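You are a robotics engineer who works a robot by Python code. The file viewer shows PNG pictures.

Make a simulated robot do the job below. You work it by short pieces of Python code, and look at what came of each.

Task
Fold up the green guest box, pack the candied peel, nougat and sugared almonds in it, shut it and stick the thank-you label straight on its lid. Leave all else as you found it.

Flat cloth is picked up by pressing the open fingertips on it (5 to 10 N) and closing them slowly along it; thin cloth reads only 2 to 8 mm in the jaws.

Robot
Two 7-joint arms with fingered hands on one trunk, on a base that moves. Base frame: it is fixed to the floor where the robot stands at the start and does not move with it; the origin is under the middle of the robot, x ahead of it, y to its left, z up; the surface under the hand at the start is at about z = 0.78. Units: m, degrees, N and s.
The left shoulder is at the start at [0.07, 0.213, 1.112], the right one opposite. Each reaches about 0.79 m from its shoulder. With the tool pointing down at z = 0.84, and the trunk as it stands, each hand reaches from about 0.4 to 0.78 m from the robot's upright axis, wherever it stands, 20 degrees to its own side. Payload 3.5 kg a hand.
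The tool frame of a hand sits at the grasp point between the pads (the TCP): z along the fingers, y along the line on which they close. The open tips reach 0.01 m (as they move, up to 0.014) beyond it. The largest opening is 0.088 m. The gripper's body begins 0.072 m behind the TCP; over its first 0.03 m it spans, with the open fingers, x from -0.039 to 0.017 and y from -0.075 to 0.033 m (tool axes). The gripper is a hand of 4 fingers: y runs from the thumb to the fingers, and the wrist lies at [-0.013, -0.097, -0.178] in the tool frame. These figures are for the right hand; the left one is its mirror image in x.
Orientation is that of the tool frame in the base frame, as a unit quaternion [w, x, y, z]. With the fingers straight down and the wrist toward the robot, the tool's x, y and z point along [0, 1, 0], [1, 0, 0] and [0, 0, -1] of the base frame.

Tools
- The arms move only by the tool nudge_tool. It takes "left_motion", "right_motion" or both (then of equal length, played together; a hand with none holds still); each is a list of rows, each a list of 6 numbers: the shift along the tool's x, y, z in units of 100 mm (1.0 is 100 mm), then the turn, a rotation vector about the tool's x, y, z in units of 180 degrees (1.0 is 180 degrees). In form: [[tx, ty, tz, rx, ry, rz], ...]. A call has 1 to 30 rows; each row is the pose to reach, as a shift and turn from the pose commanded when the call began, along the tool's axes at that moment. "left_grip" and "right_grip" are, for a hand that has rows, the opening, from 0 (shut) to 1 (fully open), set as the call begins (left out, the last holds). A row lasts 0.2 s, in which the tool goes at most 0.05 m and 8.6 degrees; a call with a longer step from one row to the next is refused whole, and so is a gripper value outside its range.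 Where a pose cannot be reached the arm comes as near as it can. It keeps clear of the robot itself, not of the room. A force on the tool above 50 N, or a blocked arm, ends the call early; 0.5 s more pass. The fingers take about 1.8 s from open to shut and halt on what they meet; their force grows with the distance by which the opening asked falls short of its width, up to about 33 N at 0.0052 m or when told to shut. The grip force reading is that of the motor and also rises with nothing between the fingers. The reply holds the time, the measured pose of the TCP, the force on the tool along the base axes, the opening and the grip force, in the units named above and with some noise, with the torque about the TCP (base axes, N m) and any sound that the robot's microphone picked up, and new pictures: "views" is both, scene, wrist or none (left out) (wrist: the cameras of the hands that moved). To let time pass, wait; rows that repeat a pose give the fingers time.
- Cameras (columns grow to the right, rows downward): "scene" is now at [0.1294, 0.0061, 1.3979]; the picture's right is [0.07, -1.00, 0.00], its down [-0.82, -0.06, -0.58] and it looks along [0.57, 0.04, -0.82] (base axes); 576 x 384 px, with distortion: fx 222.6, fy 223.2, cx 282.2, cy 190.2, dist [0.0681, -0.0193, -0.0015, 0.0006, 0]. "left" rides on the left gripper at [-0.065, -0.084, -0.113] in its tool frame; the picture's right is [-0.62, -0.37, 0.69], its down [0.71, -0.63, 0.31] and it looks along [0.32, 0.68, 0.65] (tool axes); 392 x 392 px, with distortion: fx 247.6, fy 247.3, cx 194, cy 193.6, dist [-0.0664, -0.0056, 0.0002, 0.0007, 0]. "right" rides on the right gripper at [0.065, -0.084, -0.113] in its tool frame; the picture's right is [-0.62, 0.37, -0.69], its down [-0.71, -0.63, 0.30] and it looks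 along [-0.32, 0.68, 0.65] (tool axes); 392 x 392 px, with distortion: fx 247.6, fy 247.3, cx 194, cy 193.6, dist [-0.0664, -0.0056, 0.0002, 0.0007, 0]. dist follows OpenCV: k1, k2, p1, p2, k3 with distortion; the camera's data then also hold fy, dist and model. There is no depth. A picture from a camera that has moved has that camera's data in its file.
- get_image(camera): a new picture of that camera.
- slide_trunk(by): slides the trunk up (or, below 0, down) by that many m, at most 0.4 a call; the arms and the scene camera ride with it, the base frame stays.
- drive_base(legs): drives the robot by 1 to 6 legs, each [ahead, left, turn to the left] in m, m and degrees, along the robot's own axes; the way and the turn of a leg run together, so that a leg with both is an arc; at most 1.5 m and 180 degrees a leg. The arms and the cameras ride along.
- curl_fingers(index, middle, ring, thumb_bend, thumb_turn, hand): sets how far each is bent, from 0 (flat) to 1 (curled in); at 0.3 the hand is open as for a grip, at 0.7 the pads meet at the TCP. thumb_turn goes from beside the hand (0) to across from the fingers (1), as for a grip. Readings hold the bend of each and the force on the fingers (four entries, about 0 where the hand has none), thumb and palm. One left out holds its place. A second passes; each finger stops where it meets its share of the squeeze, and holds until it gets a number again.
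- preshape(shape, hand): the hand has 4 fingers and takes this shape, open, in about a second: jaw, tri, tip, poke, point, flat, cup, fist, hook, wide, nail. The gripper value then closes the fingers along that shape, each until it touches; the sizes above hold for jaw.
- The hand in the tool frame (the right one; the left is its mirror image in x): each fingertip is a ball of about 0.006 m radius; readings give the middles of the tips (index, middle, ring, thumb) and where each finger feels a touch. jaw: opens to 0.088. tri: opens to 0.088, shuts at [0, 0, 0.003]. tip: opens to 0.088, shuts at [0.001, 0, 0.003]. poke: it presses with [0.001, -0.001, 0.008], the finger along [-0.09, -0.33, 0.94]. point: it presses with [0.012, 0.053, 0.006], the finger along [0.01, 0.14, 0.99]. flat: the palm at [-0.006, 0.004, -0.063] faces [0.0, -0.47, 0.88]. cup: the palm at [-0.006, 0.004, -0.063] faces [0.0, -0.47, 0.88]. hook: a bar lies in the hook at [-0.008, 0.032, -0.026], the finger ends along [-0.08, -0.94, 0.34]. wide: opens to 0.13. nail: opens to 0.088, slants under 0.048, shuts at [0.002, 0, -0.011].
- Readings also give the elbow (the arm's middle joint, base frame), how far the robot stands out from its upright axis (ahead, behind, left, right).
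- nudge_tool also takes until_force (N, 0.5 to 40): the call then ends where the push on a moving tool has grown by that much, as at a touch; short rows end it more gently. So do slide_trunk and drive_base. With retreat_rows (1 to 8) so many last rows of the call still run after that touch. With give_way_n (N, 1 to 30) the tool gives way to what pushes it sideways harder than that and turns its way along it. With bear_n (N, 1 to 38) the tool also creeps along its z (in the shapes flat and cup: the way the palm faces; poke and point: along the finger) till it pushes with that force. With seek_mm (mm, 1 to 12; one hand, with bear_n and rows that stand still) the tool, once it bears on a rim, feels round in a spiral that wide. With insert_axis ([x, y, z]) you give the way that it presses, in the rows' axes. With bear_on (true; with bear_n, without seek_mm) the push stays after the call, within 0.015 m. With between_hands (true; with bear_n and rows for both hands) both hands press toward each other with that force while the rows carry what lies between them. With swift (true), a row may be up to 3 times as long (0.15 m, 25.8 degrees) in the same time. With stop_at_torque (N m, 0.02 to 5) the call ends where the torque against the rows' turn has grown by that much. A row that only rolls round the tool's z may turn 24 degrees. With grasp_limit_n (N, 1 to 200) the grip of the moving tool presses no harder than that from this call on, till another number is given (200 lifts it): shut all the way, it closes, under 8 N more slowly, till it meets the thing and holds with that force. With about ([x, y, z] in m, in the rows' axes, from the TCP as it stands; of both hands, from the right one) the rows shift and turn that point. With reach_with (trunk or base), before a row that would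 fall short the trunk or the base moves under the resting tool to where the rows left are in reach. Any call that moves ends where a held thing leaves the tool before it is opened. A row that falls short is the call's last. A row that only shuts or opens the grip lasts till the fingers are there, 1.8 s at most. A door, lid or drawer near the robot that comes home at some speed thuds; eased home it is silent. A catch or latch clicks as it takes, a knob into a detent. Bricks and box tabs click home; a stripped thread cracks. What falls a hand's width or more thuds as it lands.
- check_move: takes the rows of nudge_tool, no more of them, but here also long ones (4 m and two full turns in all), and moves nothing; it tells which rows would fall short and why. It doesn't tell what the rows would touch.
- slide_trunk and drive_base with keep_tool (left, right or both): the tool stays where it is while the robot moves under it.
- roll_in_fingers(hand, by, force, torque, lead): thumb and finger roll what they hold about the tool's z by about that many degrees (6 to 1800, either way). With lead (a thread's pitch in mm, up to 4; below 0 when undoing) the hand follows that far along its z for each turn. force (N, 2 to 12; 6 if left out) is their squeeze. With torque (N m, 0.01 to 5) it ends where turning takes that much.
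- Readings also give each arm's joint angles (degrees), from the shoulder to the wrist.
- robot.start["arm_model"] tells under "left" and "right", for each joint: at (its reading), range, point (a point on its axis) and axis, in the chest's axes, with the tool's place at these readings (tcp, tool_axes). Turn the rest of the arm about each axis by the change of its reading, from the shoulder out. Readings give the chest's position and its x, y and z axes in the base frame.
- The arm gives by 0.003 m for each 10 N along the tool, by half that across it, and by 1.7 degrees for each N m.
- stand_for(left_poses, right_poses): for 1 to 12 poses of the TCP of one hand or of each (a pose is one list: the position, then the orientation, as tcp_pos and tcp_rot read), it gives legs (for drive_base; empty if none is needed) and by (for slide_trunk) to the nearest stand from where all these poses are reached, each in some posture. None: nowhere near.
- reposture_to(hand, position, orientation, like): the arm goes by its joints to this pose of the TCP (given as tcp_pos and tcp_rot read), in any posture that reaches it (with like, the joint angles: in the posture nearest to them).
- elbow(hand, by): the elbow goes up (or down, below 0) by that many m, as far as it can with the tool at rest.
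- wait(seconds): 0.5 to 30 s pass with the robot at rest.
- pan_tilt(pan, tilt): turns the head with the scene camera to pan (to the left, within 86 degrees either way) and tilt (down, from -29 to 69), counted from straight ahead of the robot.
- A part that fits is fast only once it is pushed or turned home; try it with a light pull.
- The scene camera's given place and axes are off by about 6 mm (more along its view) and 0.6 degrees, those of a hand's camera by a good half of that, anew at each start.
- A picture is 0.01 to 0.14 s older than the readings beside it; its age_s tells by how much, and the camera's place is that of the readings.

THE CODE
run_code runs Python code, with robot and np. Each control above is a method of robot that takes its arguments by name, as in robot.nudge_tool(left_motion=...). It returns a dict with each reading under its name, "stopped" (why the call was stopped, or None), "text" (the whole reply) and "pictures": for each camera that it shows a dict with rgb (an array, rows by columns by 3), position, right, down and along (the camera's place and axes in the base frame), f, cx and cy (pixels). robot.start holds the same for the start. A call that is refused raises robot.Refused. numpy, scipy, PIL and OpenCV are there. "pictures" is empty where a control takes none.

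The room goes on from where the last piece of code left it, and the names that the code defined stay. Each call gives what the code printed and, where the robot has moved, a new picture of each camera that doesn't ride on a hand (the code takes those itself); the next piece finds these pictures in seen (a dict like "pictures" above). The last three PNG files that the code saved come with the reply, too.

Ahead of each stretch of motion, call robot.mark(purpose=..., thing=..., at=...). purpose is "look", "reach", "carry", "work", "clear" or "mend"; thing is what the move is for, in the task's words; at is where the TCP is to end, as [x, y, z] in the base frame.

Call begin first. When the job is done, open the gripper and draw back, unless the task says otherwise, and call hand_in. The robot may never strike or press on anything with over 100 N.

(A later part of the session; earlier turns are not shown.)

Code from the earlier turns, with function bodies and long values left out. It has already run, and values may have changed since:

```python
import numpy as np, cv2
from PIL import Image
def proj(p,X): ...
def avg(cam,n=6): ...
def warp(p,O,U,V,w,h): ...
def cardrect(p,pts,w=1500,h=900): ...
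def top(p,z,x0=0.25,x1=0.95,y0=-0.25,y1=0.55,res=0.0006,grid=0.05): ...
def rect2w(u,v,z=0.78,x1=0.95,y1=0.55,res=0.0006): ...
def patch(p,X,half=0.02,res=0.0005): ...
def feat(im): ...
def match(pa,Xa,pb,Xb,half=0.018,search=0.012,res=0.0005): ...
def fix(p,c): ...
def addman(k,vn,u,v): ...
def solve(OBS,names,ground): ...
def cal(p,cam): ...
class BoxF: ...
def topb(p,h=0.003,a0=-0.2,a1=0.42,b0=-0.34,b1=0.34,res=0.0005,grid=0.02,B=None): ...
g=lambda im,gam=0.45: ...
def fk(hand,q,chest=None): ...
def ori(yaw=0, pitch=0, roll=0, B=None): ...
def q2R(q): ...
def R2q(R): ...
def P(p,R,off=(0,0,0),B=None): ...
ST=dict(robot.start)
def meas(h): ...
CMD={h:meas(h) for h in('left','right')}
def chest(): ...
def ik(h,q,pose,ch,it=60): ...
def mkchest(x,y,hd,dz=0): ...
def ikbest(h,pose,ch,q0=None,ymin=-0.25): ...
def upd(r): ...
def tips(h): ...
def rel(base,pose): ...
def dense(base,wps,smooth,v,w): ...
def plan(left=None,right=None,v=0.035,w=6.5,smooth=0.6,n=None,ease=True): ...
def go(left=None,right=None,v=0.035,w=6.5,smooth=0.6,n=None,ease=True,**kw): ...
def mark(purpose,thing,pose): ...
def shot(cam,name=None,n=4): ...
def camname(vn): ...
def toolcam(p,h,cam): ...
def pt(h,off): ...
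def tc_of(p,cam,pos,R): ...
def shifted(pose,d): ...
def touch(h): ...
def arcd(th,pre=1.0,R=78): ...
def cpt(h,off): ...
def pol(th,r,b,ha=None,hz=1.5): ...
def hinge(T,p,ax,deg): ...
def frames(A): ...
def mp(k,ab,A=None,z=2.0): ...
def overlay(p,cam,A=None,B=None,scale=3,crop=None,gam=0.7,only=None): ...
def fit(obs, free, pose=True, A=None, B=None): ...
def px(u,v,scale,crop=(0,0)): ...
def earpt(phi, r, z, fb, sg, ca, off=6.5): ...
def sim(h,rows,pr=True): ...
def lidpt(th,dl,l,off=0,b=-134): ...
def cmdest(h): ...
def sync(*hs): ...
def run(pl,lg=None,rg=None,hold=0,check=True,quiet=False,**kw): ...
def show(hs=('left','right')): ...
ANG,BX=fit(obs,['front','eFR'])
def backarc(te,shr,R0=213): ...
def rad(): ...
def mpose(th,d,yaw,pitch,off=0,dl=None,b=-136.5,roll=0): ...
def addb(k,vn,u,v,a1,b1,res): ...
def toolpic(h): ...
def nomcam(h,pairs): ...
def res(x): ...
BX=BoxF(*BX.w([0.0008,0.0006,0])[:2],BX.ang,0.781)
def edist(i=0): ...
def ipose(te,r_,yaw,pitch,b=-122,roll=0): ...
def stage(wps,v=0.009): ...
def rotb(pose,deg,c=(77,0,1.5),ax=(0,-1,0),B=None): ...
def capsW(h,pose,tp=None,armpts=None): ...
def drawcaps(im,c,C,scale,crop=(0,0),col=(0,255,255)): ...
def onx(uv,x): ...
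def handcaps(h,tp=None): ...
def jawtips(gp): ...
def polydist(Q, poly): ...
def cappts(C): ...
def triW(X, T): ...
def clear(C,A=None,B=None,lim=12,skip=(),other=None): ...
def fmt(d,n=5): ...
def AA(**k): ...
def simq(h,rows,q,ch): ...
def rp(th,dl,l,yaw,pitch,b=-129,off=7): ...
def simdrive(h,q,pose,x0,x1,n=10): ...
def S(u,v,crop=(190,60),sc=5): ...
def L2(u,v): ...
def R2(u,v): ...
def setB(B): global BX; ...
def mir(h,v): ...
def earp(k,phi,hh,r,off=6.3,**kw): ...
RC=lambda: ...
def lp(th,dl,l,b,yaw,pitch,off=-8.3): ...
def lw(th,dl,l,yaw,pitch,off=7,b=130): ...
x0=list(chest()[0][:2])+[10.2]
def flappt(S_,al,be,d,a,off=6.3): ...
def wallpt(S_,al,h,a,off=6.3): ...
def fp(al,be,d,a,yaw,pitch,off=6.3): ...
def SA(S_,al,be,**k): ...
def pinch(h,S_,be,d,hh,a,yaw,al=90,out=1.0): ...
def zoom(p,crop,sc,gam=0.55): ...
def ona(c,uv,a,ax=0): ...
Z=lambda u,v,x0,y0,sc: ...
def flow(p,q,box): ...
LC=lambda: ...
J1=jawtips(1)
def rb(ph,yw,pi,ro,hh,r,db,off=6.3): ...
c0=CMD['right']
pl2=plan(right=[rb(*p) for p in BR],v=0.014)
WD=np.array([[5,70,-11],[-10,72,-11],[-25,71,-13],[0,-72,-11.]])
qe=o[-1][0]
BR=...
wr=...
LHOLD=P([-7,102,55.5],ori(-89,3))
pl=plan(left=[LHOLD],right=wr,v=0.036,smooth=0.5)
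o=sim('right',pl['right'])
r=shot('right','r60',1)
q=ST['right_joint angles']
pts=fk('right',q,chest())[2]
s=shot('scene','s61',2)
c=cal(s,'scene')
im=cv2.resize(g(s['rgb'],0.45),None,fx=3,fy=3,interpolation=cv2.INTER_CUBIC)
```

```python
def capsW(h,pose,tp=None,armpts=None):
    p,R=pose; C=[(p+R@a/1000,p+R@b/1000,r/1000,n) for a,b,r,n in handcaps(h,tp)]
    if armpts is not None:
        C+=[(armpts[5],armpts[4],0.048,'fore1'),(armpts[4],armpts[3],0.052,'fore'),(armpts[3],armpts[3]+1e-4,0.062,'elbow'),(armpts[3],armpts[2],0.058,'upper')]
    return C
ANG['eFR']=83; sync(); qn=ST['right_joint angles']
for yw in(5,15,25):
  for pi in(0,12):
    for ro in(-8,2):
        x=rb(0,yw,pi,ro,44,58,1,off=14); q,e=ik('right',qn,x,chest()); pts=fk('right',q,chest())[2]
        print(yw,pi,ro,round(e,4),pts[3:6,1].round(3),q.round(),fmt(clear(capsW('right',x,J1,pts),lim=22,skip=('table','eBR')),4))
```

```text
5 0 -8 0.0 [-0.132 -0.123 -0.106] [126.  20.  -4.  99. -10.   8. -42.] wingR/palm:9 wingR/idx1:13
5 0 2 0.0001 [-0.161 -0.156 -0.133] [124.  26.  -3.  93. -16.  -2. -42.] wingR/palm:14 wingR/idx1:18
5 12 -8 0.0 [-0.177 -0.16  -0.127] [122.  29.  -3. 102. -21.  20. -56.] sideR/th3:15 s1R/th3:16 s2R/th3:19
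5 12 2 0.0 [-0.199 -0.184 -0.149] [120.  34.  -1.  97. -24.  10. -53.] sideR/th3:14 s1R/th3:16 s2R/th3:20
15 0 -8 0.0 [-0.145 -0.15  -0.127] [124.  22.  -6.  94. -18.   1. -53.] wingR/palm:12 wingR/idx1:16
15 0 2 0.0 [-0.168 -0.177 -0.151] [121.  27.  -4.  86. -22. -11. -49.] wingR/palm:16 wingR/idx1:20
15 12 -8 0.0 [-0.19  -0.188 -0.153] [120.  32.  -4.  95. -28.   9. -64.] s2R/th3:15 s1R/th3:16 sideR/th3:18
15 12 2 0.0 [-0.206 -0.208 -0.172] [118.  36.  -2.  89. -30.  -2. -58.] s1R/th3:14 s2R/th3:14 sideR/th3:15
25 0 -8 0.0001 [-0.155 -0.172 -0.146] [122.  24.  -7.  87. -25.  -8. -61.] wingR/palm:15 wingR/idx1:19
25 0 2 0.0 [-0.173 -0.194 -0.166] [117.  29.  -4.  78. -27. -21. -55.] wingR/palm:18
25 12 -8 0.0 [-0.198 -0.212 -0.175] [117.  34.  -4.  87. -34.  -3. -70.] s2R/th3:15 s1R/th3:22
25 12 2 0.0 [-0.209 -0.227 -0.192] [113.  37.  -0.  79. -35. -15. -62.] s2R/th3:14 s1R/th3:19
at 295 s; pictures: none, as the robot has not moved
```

```python
BR=[(0,16,6,-3,44,58,1),(25,20,6,-3,44,56,3),(50,27,6,-4,45,55,3),(75,34,6,-5,46,54,2),(100,41,6,-6,48,53,0),(116,45,6,-7,48,53,0),(129,47,6,-8,48,53,0)]
wr=[P([72,-206,62],ori(24,6,1),J1[0]),P([108,-204,49],ori(16,6,-3),J1[0]),rb(*BR[0],off=19)]
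pl=plan(left=[shifted(CMD['left'],[0,0,-2.5])],right=wr,v=0.026,smooth=0.5)
c0=CMD['right']; CMD['right']=wr[-1]; pl2=plan(right=[rb(*p) for p in BR],v=0.014); CMD['right']=c0
o=sim('right',pl['right']+pl2['right']); print([round(oo[2][3:6,1].min(),3) for oo in o])
print([fmt(clear(capsW('right',x,J1,oo[2]),lim=15,skip=('table','base'),other=LC()),2) for x,oo in zip(pl['right'],o)])
for p in BR: x=rb(*p); print(p[0],fmt(clear(capsW('right',x,J1),AA(eBR=p[0],back=ANG['back']+p[6]),lim=15,skip=('table',),other=LC()),7))
```

```text
right sim: maxerr 0.0003 minmargin 43 elbow y range -0.222 -0.172 end q [126.  27. -10. 100. -37. -12. -83.]
[np.float64(-0.264), np.float64(-0.254), np.float64(-0.239), np.float64(-0.213), np.float64(-0.191), np.float64(-0.181), np.float64(-0.184), np.float64(-0.192), np.float64(-0.201), np.float64(-0.209), np.float64(-0.213), np.float64(-0.212), np.float64(-0.207), np.float64(-0.198), np.float64(-0.188), np.float64(-0.182)]
['wall/fore:3 wall/fore1:7', 'wall/fore:13 wall/fore1:17', 'eBR/idx3:13 wall/fore:28', 'eBR/idx2:10 eBR/idx3:11', 'eBR/idx2:5 eBR/idx1:7', 'eBR/idx1:-2 eBR/idx2:-1']
0 eBR/idx2:-8 eBR/idx3:-4 eBR/mid2:-2 eBR/idx1:-1 eBR/mid3:0 eBR/mid1:5 eBR/ring2:10
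25 eBR/idx2:-8 eBR/idx3:-4 eBR/idx1:0 eBR/mid2:4 eBR/mid1:7 eBR/mid3:7
50 eBR/idx2:-6 eBR/idx3:-3 eBR/idx1:2 eBR/mid2:9 eBR/mid1:10 eBR/mid3:11
75 eBR/idx2:-4 eBR/idx3:-2 eBR/idx1:4 eBR/mid2:11 eBR/mid3:12 eBR/mid1:13
100 eBR/idx2:-1 eBR/idx3:0 eBR/mid3:8 eBR/mid2:8 eBR/idx1:8 eBR/mid1:14
116 eBR/idx3:0 eBR/idx2:0 eBR/mid3:4 eBR/mid2:5 eBR/ring3:9 eBR/ring2:10 eBR/idx1:11
129 eBR/idx3:0 eBR/mid3:0 eBR/idx2:2 eBR/ring3:2 eBR/mid2:3 eBR/ring2:3 eBR/mid1:12
at 295 s; pictures: none, as the robot has not moved
```

```python
r=run(pl,quiet=True)
if not r['stopped']:
    mark('work','green guest box, right back ear (fold it in)',pl2['right'][-1])
    r=run(plan(right=[rb(*p) for p in BR],v=0.014),hold=4)
show(['left'])
s=shot('scene','s62',1); r=shot('right','r62',1); A3=AA(eBR=129)
Image.fromarray(overlay(s,'scene',A3,scale=6,crop=(270,110,520,280))).save('a.png'); Image.fromarray(overlay(r,'right',A3,scale=2)).save('b.png')
```

```text
t 299.5 stopped: None
  !! ['stops so far: 1']
  right tcp [   9.6 -129.9   53.8] err [-1.4 -0.2 -0.9] F [-0.1 -0.6  0. ] mF [-0.44 -1.24  0.05] w 0.0861 ff [0.0, 1.1, 0.0, 0.0, 0.0, 0.0] q [126.  27. -11. 100. -38. -11. -83.] elb [ 0.27 -0.17  1.24]
     tips [[39.6, -90.2, 56.6], [50.3, -98.9, 56.1], [60.0, -108.2, 62.1], [-24.0, -166.4, 47.3]] touch [None, [55.2, -90.7, 69.9], None, None]
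t 299.5 stopped: None
  !! ['stops so far: 1']
  left tcp [-5.3 99.8 60.4] err [-1.1 -0.3  2.1] F [-0.1  0.6  6.4] mF [-0.13  1.29  6.9 ] w 0.045 ff [2.9, 3.3, 0.1, 0.1, 4.4, 0.0] q [116.  14.  41. 110.   4.   2. -71.] elb [0.2  0.45 1.22]
     tips [[-10.2, 71.7, 58.0], [4.5, 69.9, 59.0], [17.7, 73.9, 61.8], [-6.5, 128.7, 55.5]] touch [[-10.2, 74.7, 55.1], [6.9, 70.5, 51.8], None, [-5.4, 123.7, 55.4]]
at 300 s; pictures: scene, a.png, b.png
```

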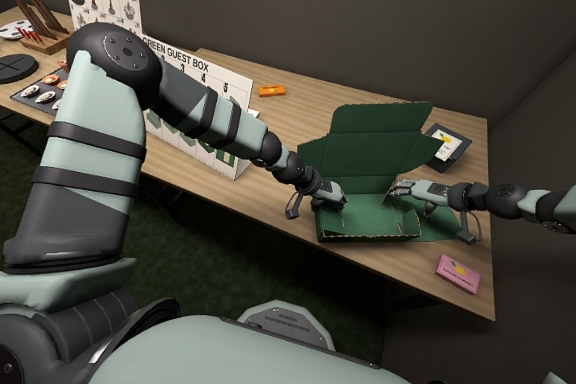

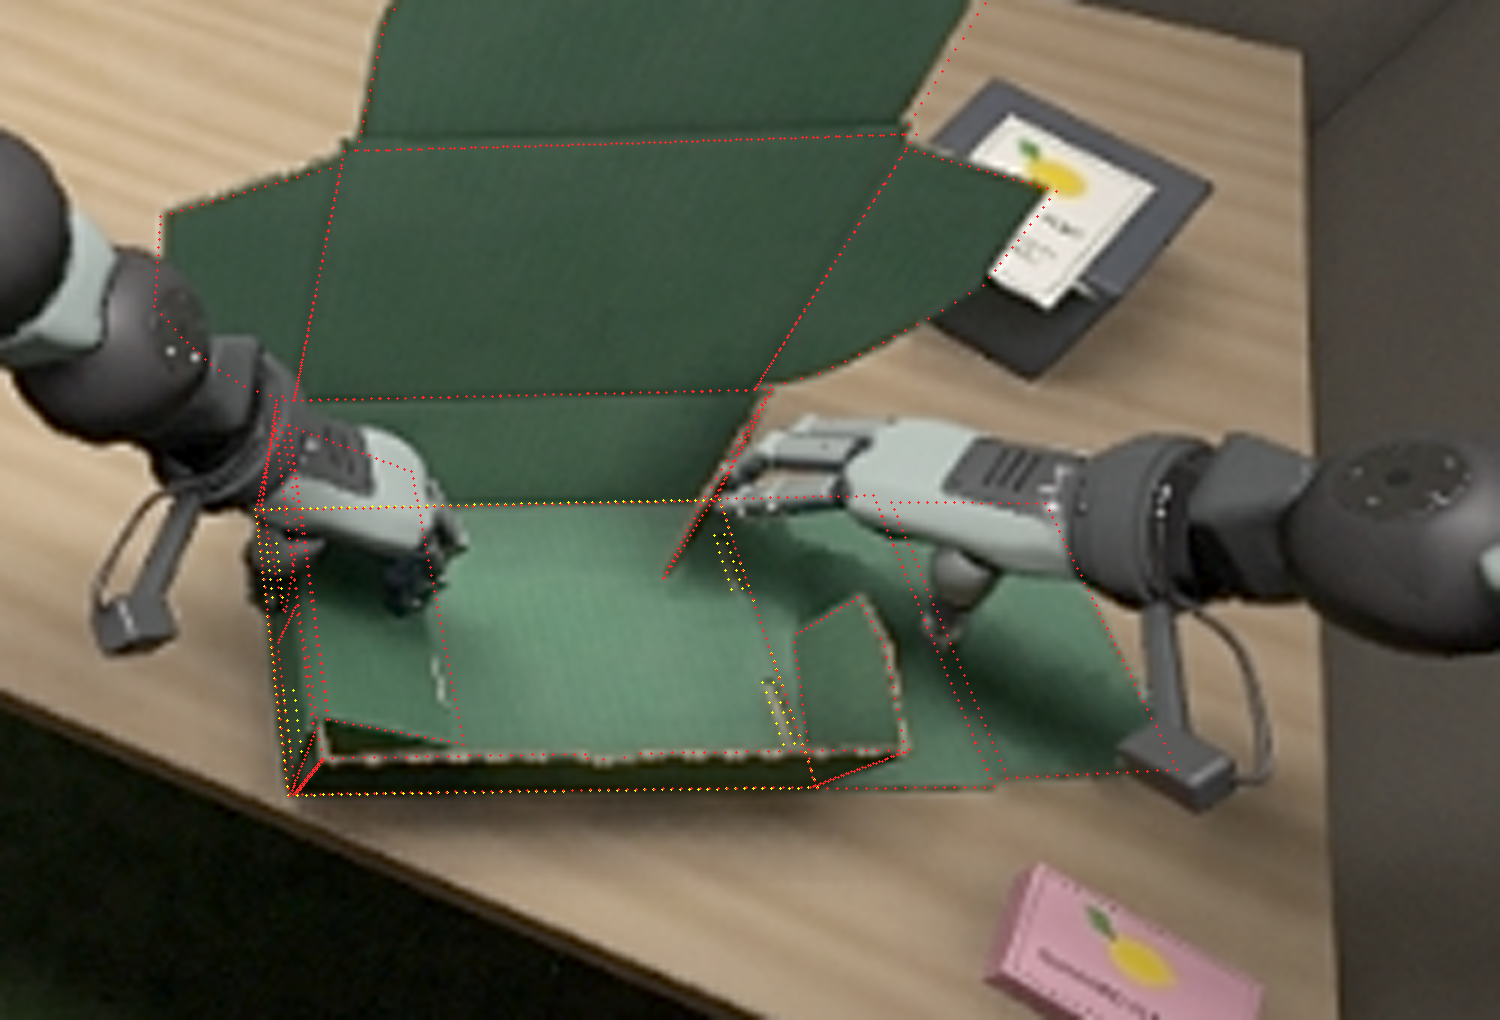

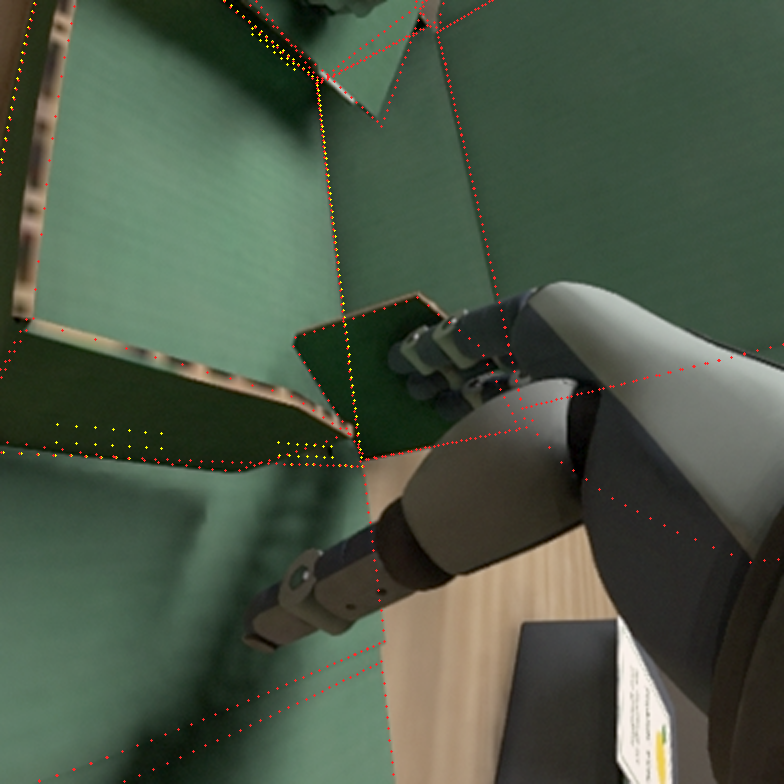

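```python
ANG['eBR']=92
WD=np.array([[5,70,-11],[-10,72,-11],[-25,71,-13],[0,-72,-11.]])
HOV=P([-24,-100,104],ori(-12,8))
w=[rb(104,44,6,-6,50,53,0,off=7),P([36,-132,78],ori(38,6,-4),J1[0]),P([-12,-145,110],ori(18,6)),HOV]
pl=plan(right=w,v=0.03,smooth=0.45); o=sim('right',pl['right']); print([round(oo[2][3:6,1].min(),3) for oo in o])
print([fmt(clear(capsW('right',x,J1,oo[2]),lim=15,skip=('table','base'),other=LC()),2) for x,oo in zip(pl['right'],o)]); print(fmt(clear(capsW('right',HOV,WD),lim=25,other=LC())))
mark('reach','green guest box, front wall and right back ear (squeeze them upright)',P([-24,-100,70],ori(-12,8)))
r=run(pl,quiet=True)
r=robot.preshape(shape='wide',hand='right'); upd(r); show(); print((np.array(ST['right_fingertips'])*1000).round(1),ST['right_bend'])
s=shot('scene','s63',1); r=shot('right','r63',2)
Image.fromarray(overlay(s,'scene',scale=6,crop=(270,110,520,280))).save('a.png'); Image.fromarray(overlay(r,'right',scale=3)).save('b.png')
```

```text
right sim: maxerr 0.0001 minmargin 12 elbow y range -0.191 -0.108 end q [143.  13.  -4. 132.  -5.  33. -19.]
[np.float64(-0.196), np.float64(-0.209), np.float64(-0.206), np.float64(-0.197), np.float64(-0.188), np.float64(-0.181), np.float64(-0.173), np.float64(-0.162), np.float64(-0.147), np.float64(-0.124), np.float64(-0.108)]
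['eBR/mid2:-7 eBR/mid3:-6', 'eBR/idx3:2 eBR/idx2:4', 'eBR/idx3:9', 'eBR/idx3:14', '', '', '', '', '', '', '']
front/th3:21
t 303.0 stopped: None
  !! ['stops so far: 1']
  left tcp [ -5.4 100.1  60.1] err [-1.2  0.1  1.8] F [-1.2 -0.3  6. ] mF None w 0.0446 ff [3.3, 2.5, 0.6, 0.0, 4.0, 0.0] q [116.  14.  41. 110.   4.   2. -71.] elb [0.2  0.45 1.22]
     tips [[-10.2, 72.0, 57.8], [5.2, 70.4, 58.9], [17.7, 74.3, 61.5], [-5.3, 129.1, 56.6]] touch [[-9.9, 75.1, 54.5], [6.9, 71.8, 53.2], [20.7, 74.9, 55.2], [-6.2, 124.6, 54.5]]
  right tcp [ -25.4 -101.1  103.5] err [-1.4 -1.1 -0.5] F [-0.3 -0.2 -1.2] mF None w 0.1295 ff [0.0, 0.0, 0.0, 0.0, 0.0, 0.0] q [144.  13.  -4. 133.  -5.  34. -19.] elb [ 0.22 -0.11  1.33]
     tips [[40.9, -109.5, 125.1], [38.3, -124.3, 124.3], [36.0, -137.3, 125.5], [-94.5, -87.5, 106.2]] touch None
[[  5.4  69.  -12.2]
 [ -9.6  69.3 -11.2]
 [-22.8  70.  -12.3]
 [ -1.1 -69.4 -12.4]] [0.14, 0.16, 0.14, 0.0, 1.0]
at 303 s; pictures: scene, a.png, b.png
```

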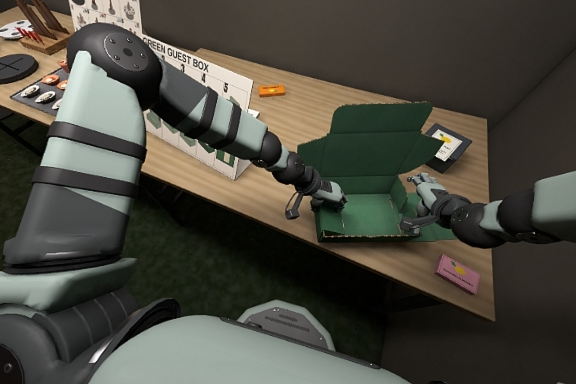

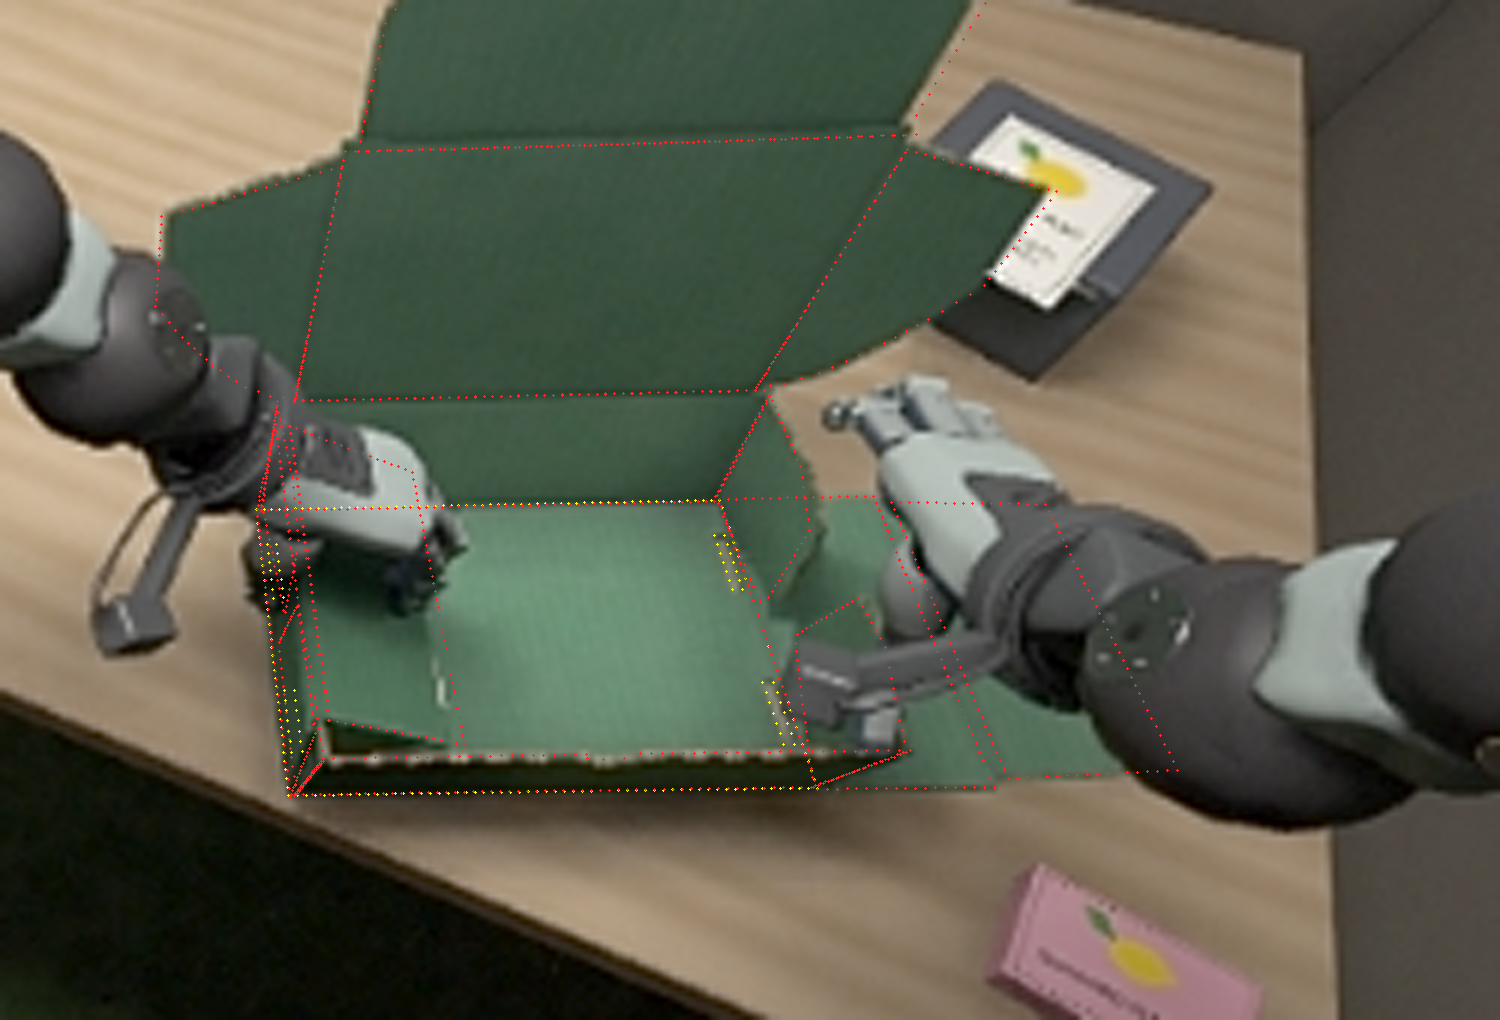

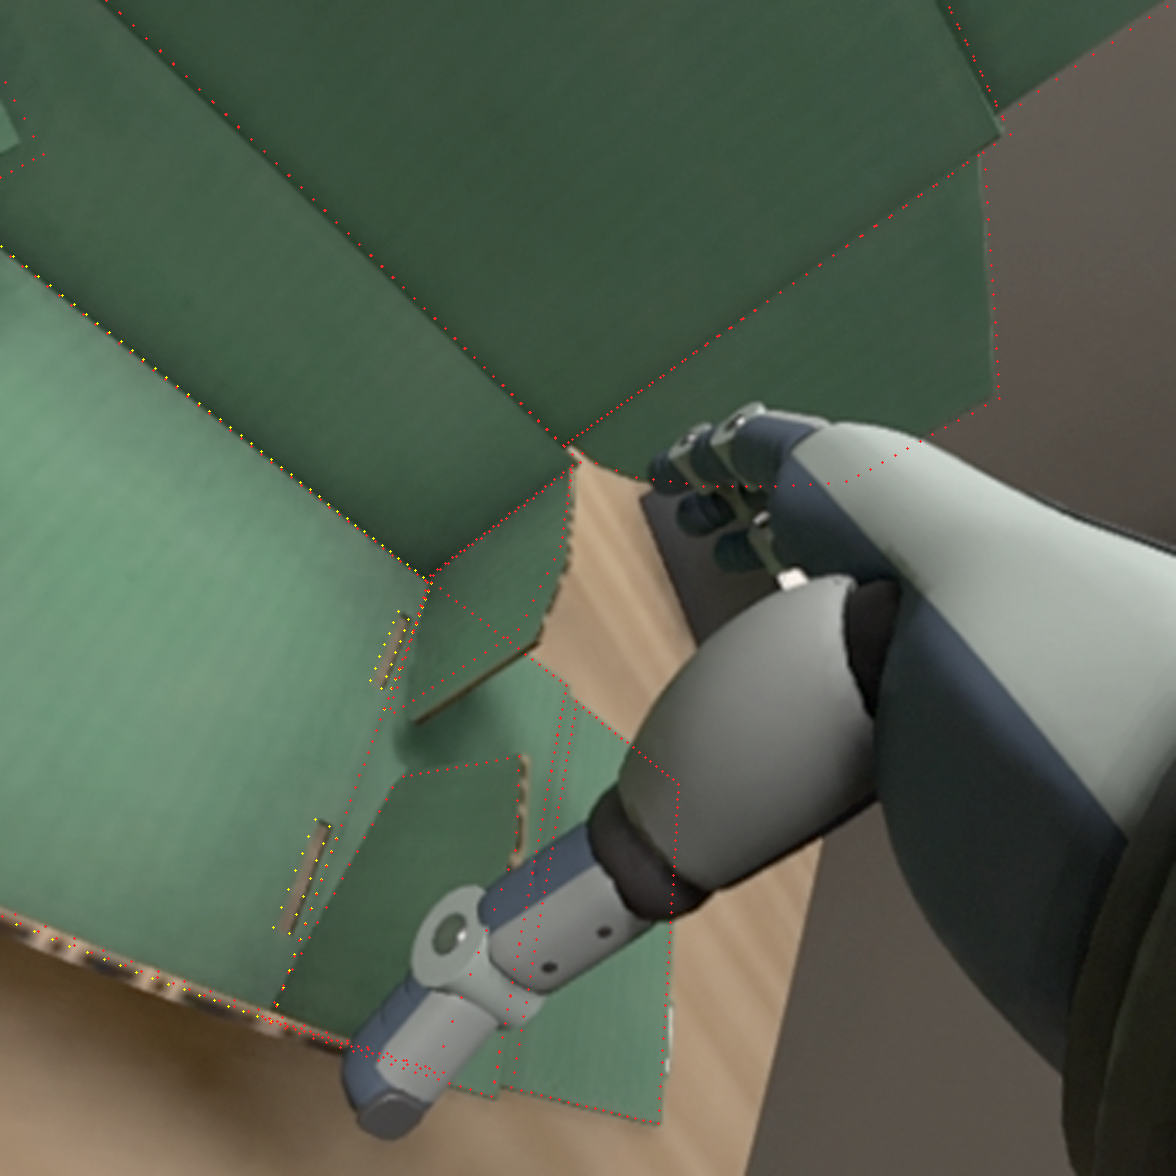

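```python
ANG['eBR']=87; sync('right'); WD=np.array(ST['right_fingertips'])*1000; GRV=(WD[1]+WD[2])/2
e1=mp('eBR',(77+68,-117.5-54),z=1)[0]; print('ear edge',e1.round(1))
SQ0=P([e1[0],e1[1],e1[2]+3.5],ori(-8,7),GRV)
print((BX.b(SQ0[0])*1000).round(1),(BX.b(SQ0[0]+SQ0[1]@WD[3]/1000)*1000).round(1),fmt(clear(capsW('right',SQ0,WD),lim=10),8))
pl=plan(left=[P([-5.5,99.5,63.5],ori(-89,3))],right=[shifted(SQ0,[-1,0,18]),SQ0],v=0.012); sim('right',pl['right'])
mark('work','green guest box, front and back wall (squeeze them upright)',SQ0)
r=run(pl,lg=0.56,hold=1)
r=shot('right','r64',1); l=shot('left','l64',1)
Image.fromarray(np.hstack([overlay(l,'left',scale=2),overlay(r,'right',scale=2)])).save('b.png')
```

```text
ear edge [  36.4 -120.8   78.2]
[-28.4 -95.4  61.5] [-98.3 -86.7  65.4] front/th2:-8 front/th3:-5 eBR/mid3:-0 eBR/ring3:1 eBR/mid2:10
right sim: maxerr 0.0002 minmargin 12 elbow y range -0.124 -0.113 end q [134.  17.  -4. 130. -11.  37. -29.]
t 305.8 stopped: None
  !! ['stops so far: 1']
  left tcp [ -7.2 100.2  62. ] err [-1.7  0.7 -1.5] F [-0.4 -0.9  0.3] mF None w 0.0488 ff [0.1, 1.0, 0.0, 0.0, 0.0, 0.0] q [117.  14.  41. 110.   5.   2. -70.] elb [0.2  0.44 1.23]
     tips [[-11.4, 69.2, 58.8], [3.4, 70.5, 60.4], [15.7, 72.5, 63.8], [-6.3, 131.3, 58.5]] touch [None, [5.1, 71.5, 54.1], None, None]
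  right tcp [-26.2 -94.3  66.5] err [2.1 1.1 5. ] F [-1.7 -0.2 15.4] mF None w 0.1293 ff [0.0, 0.0, 0.0, 0.1, 15.3, 0.0] q [136.  17.  -4. 130. -10.  35. -28.] elb [ 0.25 -0.12  1.3 ]
     tips [[42.3, -98.5, 85.5], [40.9, -113.6, 85.0], [39.6, -127.0, 88.8], [-97.9, -83.6, 72.3]] touch [None, None, None, [-82.7, -87.1, 78.2]]
at 306 s; pictures: scene, b.png
```

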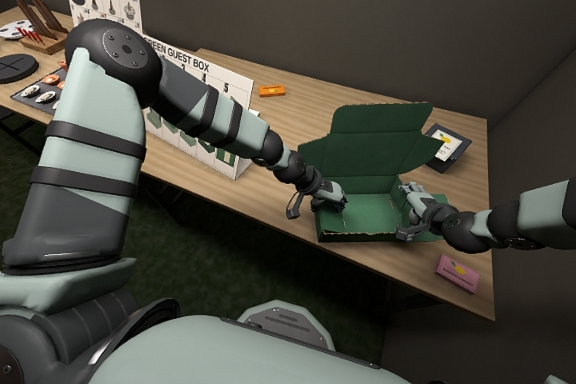

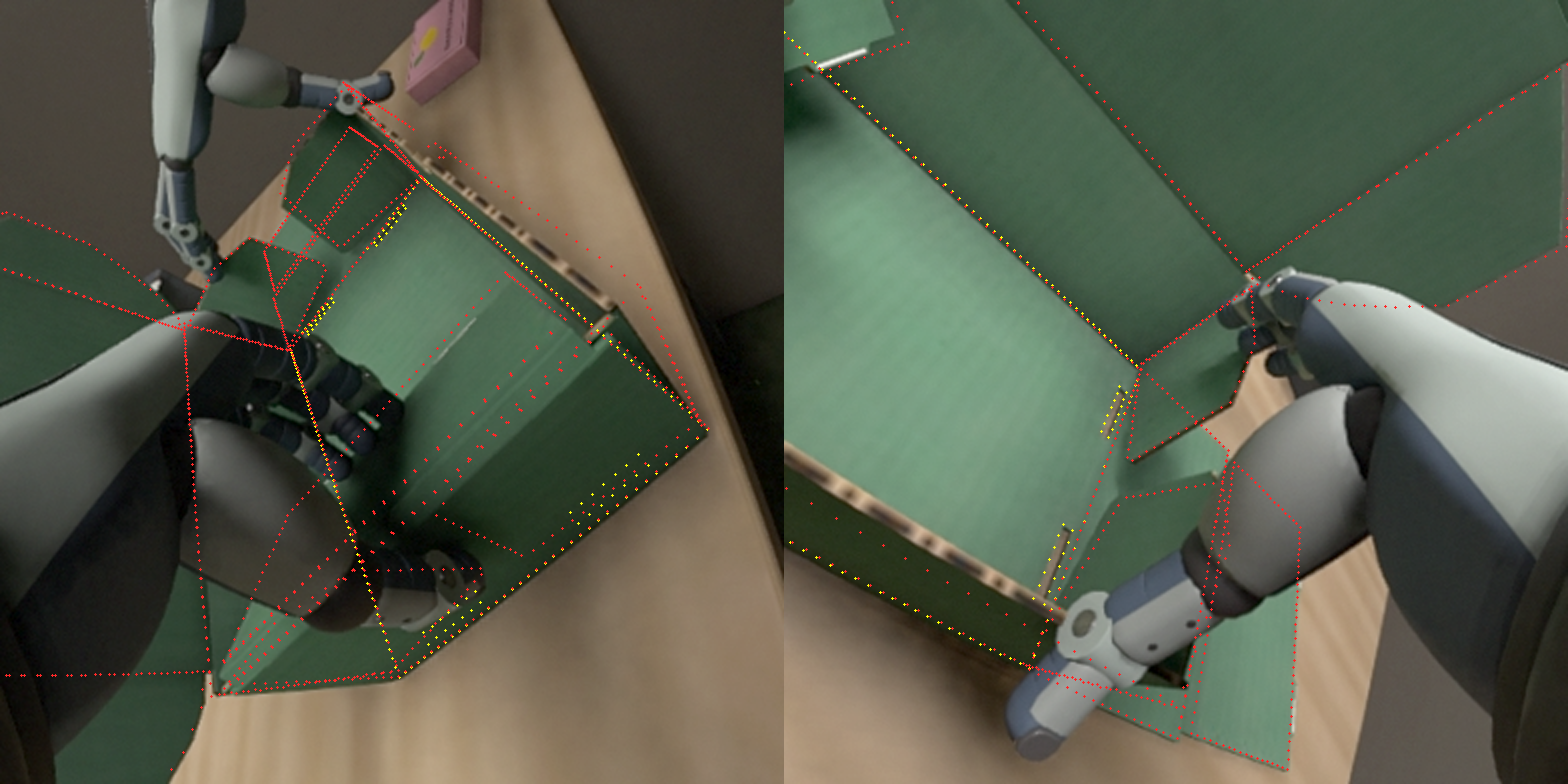

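```python
p,R=meas('right'); tc=np.array(ST['right_touch'][3])*1000; print(tc)
def poseby(h,Rn,off,target): return P(target,Rn,off)
best=None
for pi in np.arange(0,10,0.25):
    x=P([-79.0,-87.3,77.0],ori(-8,pi),tc); gz=BX.b(x[0]+x[1]@GRV/1000)*1000
    if best is None or abs(gz[2]-82.5)<best[0]: best=(abs(gz[2]-82.5),pi,x,gz)
print(best[1],best[3].round(1))
r=run(plan(right=[best[2]],n=3,ease=False),hold=1)
r=robot.curl_fingers(index=0.27,middle=0.28,ring=0.28,hand='right'); upd(r); show(); print(ST['right_bend'])
s=shot('scene','s65',1); r=shot('right','r65',1); l=shot('left','l65',1); A3=AA(front=89,back=89)
Image.fromarray(overlay(s,'scene',A3,scale=6,crop=(270,110,520,280))).save('a.png'); Image.fromarray(np.hstack([overlay(l,'left',A3,scale=2),overlay(r,'right',A3,scale=2)])).save('b.png')
```

```text
[ -0.6 -55.3 -17.7]
5.25 [  42.6 -120.1   82.5]
t 306.8 stopped: None
  !! ['stops so far: 1']
  right tcp [-22.5 -94.4  66.4] err [0.3 0.2 2. ] F [-1.1 -1.6  7. ] mF None w 0.1293 ff [0.0, 0.0, 0.0, 0.0, 7.3, 0.1] q [136.  15.  -3. 128.  -8.  32. -25.] elb [ 0.25 -0.11  1.3 ]
     tips [[46.5, -99.0, 83.5], [45.0, -114.0, 83.0], [43.8, -127.5, 86.7], [-93.7, -84.7, 73.5]] touch [None, None, None, [-77.9, -86.7, 78.8]]
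t 307.8 stopped: None
  !! ['stops so far: 1']
  left tcp [ -6.  100.8  62.3] err [-0.5  1.3 -1.2] F [-0.3 -0.4  0.9] mF [-0.35 -0.59  0.7 ] w 0.0487 ff [0.0, 1.0, 0.0, 0.1, 0.0, 0.1] q [117.  14.  41. 110.   5.   2. -70.] elb [0.2  0.44 1.23]
     tips [[-10.2, 69.7, 59.1], [3.9, 71.4, 60.4], [16.9, 73.0, 64.1], [-5.2, 131.9, 58.8]] touch [None, [5.9, 72.3, 54.4], None, None]
  right tcp [-22.5 -94.5  66.5] err [0.3 0.1 2.1] F [-0.3 -1.2  7. ] mF [-0.86 -1.01  7.  ] w 0.1104 ff [0.0, 0.2, 0.3, 0.1, 7.2, 0.0] q [136.  15.  -3. 128.  -8.  33. -25.] elb [ 0.25 -0.12  1.3 ]
     tips [[31.7, -96.2, 71.4], [29.9, -111.3, 68.8], [26.4, -126.3, 72.2], [-93.6, -84.6, 73.3]] touch [None, None, [27.8, -120.1, 72.9], [-77.7, -86.4, 78.7]]
[0.26, 0.27, 0.27, 0.0, 1.0]
at 308 s; pictures: scene, a.png, b.png
```

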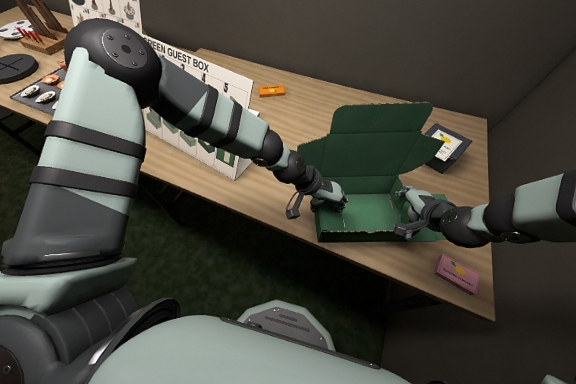

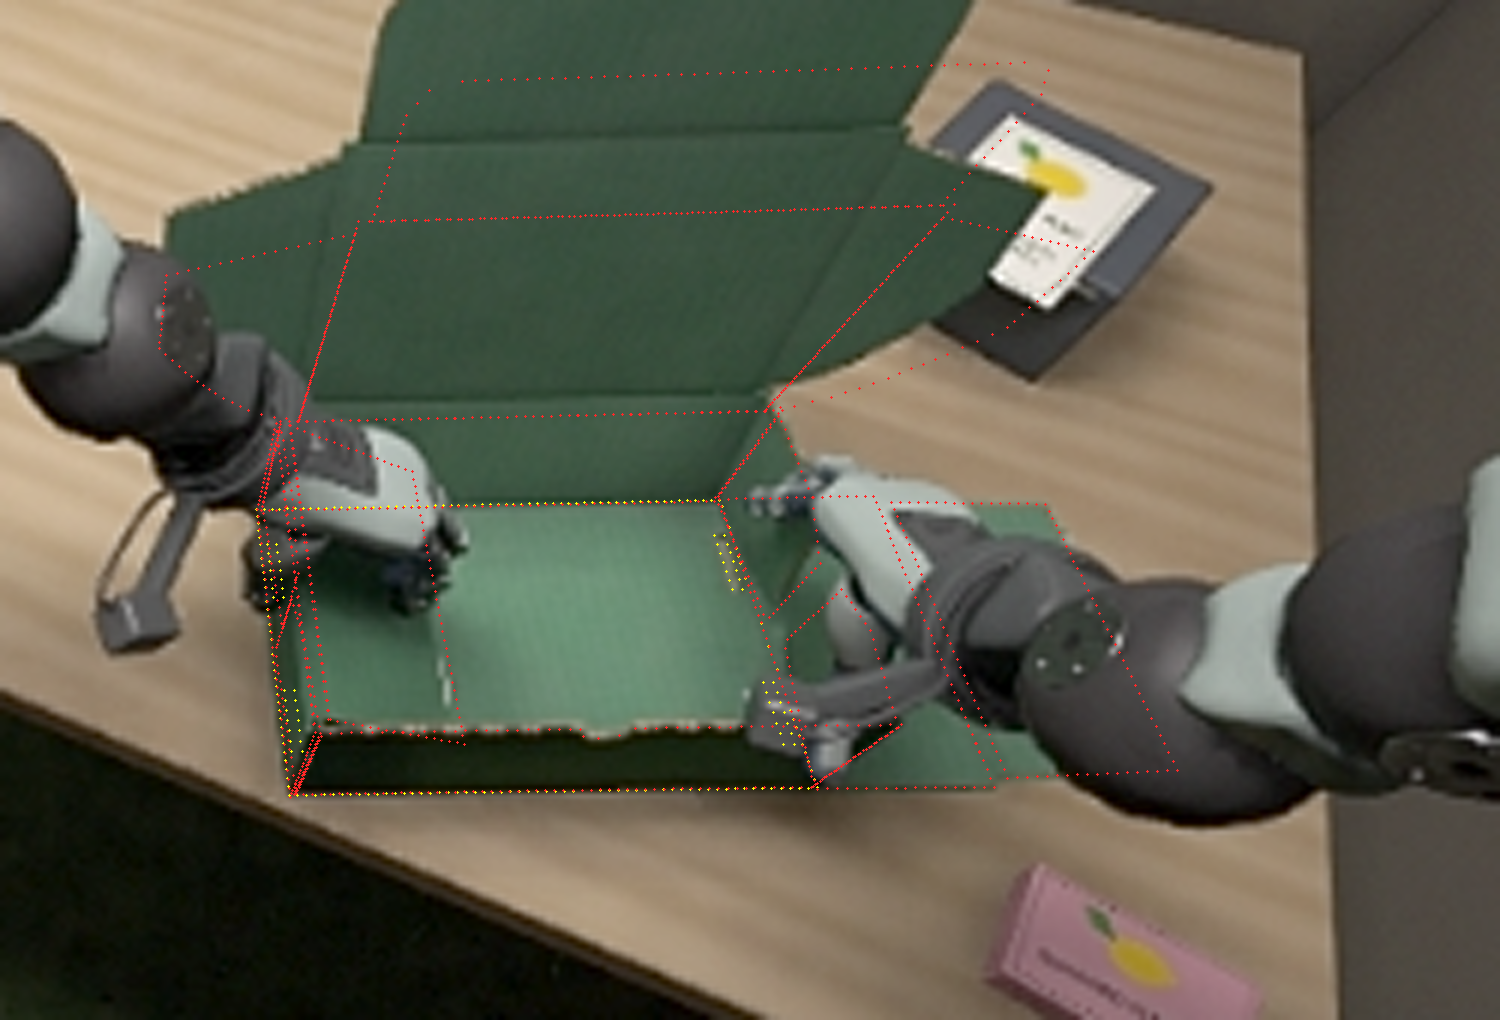

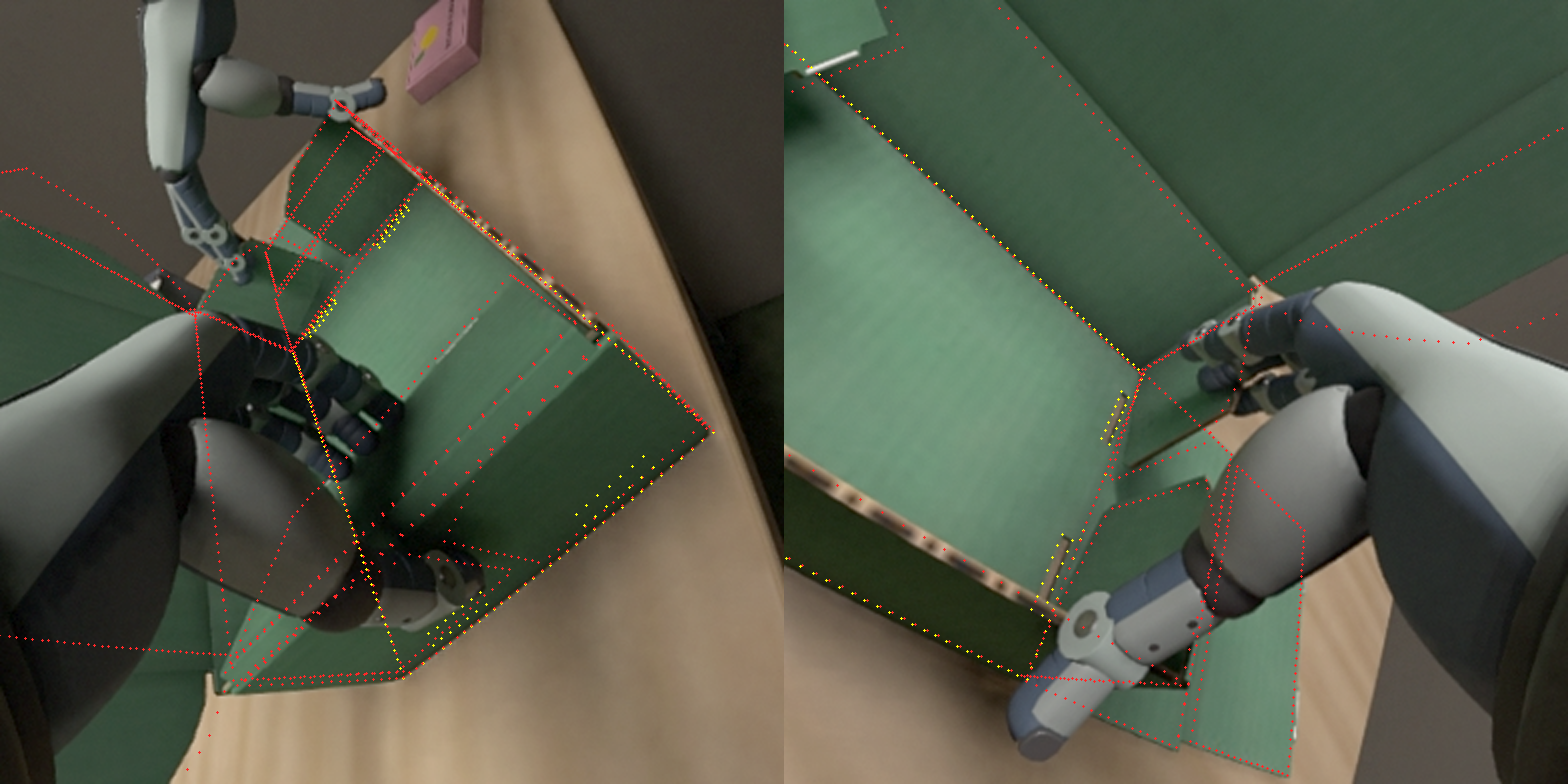

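```python
ANG['front']=89; sync('right')
def epinch(th,yw,ro=-8,pi=0,hh=50,r=52): return P(mp('eBR',(77+hh,-117.5-r),AA(back=th,eBR=88),z=1)[0],ori(yw,pi,ro),(0,0,3))
for yw in(65,75,85):
  for pi in(-10,0):
    rows=plan(right=[shifted(CMD['right'],[0,0,30]),shifted(epinch(79.5,yw,pi=pi),[-5,0,45]),epinch(79.5,yw,pi=pi),epinch(90,yw,pi=pi)],v=0.03)['right']
    o=sim('right',rows); print(yw,pi,min(oo[2][3:6,1].min() for oo in o).round(3),fmt(clear(capsW('right',rows[-1],jawtips(0.03),o[-1][2]),AA(back=90,eBR=88),lim=15,other=LC()),9))
```

```text
right sim: maxerr 0.0002 minmargin 15 elbow y range -0.132 -0.105 end q [125.  14.  -8.  93. -29. -24. -85.]
65 -10 -0.132 eBR/ring3:-6 eBR/mid3:-5 eBR/th2:-2 eBR/ring2:-2 eBR/th3:-0 eBR/idx3:1 eBR/mid2:3 lid/palm:4 lid/ring1:5
right sim: maxerr 0.0002 minmargin 15 elbow y range -0.153 -0.113 end q [122.  22.  -7.  90. -37. -26. -88.]
65 0 -0.157 eBR/ring3:-6 eBR/mid3:-5 eBR/ring2:-3 eBR/th3:0 eBR/th2:0 eBR/idx3:2 eBR/mid2:2 eBR/ring1:6 lid/palm:8
right sim: maxerr 0.0003 minmargin 15 elbow y range -0.136 -0.105 end q [123.  14.  -9.  89. -32. -30. -92.]
75 -10 -0.136 eBR/ring3:-6 eBR/mid3:-3 eBR/th2:-1 eBR/th3:0 eBR/idx3:1 eBR/ring2:3 eBR/mid2:6 lid/palm:9 eBR/th1:9
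right sim: maxerr 0.0003 minmargin 15 elbow y range -0.157 -0.113 end q [119.  22.  -7.  84. -40. -35. -92.]
75 0 -0.16 eBR/ring3:-6 eBR/mid3:-3 eBR/th3:1 eBR/ring2:1 eBR/idx3:1 eBR/th2:1 eBR/mid2:4 eBR/idx2:8 eBR/th1:10
right sim: maxerr 0.0003 minmargin 15 elbow y range -0.141 -0.103 end q [121.  14.  -9.  85. -36. -36. -98.]
85 -10 -0.141 eBR/ring3:-2 eBR/mid3:-1 eBR/th2:-1 eBR/idx3:0 eBR/th3:1 eBR/ring2:7 eBR/mid2:8 eBR/th1:9 eBR/idx2:9
right sim: maxerr 0.0003 minmargin 15 elbow y range -0.16 -0.113 end q [116.  22.  -6.  77. -44. -43. -96.]
85 0 -0.163 eBR/ring3:-3 eBR/mid3:-1 eBR/idx3:1 eBR/th3:1 eBR/th2:2 eBR/ring2:6 eBR/mid2:6 eBR/idx2:8 eBR/th1:10
at 308 s; pictures: none, as the robot has not moved
```

```python
EP0=epinch(79.5,87,ro=-8,pi=-5,hh=49,r=50)
w=[shifted(CMD['right'],[0,0,34]),P([10,-115,118],ori(45,0,-4)),shifted(EP0,[-4,0,44]),EP0]
pl=plan(right=w,v=0.03,w=7.5,smooth=0.45); o=sim('right',pl['right'])
print([fmt(clear(capsW('right',x,WD if i<3 else jawtips(0.45),oo[2]),AA(front=86),lim=12,other=LC()),2) for i,(x,oo) in enumerate(zip(pl['right'],o))])
mark('reach','green guest box, right back ear (pinch it to draw the back wall upright)',EP0)
n=3; run({'right':pl['right'][:n]},quiet=True)
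r=run({'right':pl['right'][n:]},rg=0.3)
s=shot('scene','s66',1); r=shot('right','r66',1); l=shot('left','l66',1); A3=AA(front=86)
Image.fromarray(overlay(s,'scene',A3,scale=6,crop=(270,110,520,280))).save('a.png'); Image.fromarray(np.hstack([overlay(l,'left',A3,scale=2),overlay(r,'right',A3,scale=2)])).save('b.png')
```

```text
right sim: maxerr 0.0002 minmargin 15 elbow y range -0.152 -0.113 end q [118.  18.  -6.  77. -40. -43. -96.]
['front/th3:5 eBR/mid3:11', '', '', '', '', '', '', '', '', '', '', '', '', '', '', '', '']
Traceback (most recent call last):
  File "code109", line 8, in <module>
    r=run({'right':pl['right'][n:]},rg=0.3)
  File "code38", line 18, in run
    r=robot.nudge_tool(**a,**kw); upd(r)
Refused: row 1 steps farther than a row can; nothing moved
at 309 s; pictures: scene
```

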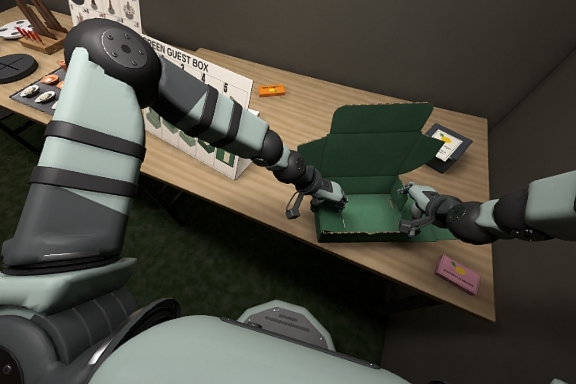

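```python
pl=plan(right=w[1:],v=0.03,w=6.5,smooth=0.45); o=sim('right',pl['right'])
print([fmt(clear(capsW('right',x,WD if i<3 else jawtips(0.45),oo[2]),AA(front=86),lim=12,other=LC()),2) for i,(x,oo) in enumerate(zip(pl['right'],o))])
r=run(pl,rg=0.3); print((np.array(ST['right_fingertips'])*1000).round(1))
s=shot('scene','s66',1); r=shot('right','r66',1); l=shot('left','l66',1); A3=AA(front=86)
Image.fromarray(overlay(s,'scene',A3,scale=6,crop=(270,110,520,280))).save('a.png'); Image.fromarray(np.hstack([overlay(l,'left',A3,scale=2),overlay(r,'right',A3,scale=2)])).save('b.png')
```

```text
right sim: maxerr 0.0002 minmargin 16 elbow y range -0.15 -0.12 end q [118.  18.  -6.  77. -41. -43. -96.]
['front/th3:8', 'front/th3:12', '', '', '', '', '', '', '', '', '', '', '', '', '', '', '']
t 312.5 stopped: None
  !! ['stops so far: 1']
  right tcp [  36.5 -121.1   62.8] err [ 0.1 -1.6  1.1] F [-0.1  0.6  1. ] mF None w 0.0391 ff [0.1, 0.1, 0.1, 0.0, 0.0, 0.0] q [119.  17.  -8.  78. -41. -42. -96.] elb [ 0.29 -0.12  1.22]
     tips [[34.2, -96.6, 56.9], [48.1, -96.1, 58.2], [60.8, -96.3, 63.3], [34.9, -146.7, 61.8]] touch None
[[  4.6  24.7   3.1]
 [ -9.3  26.    3.7]
 [-22.6  26.3   0.5]
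 [  0.3 -25.5   3.2]]
at 312 s; pictures: scene, a.png, b.png
```

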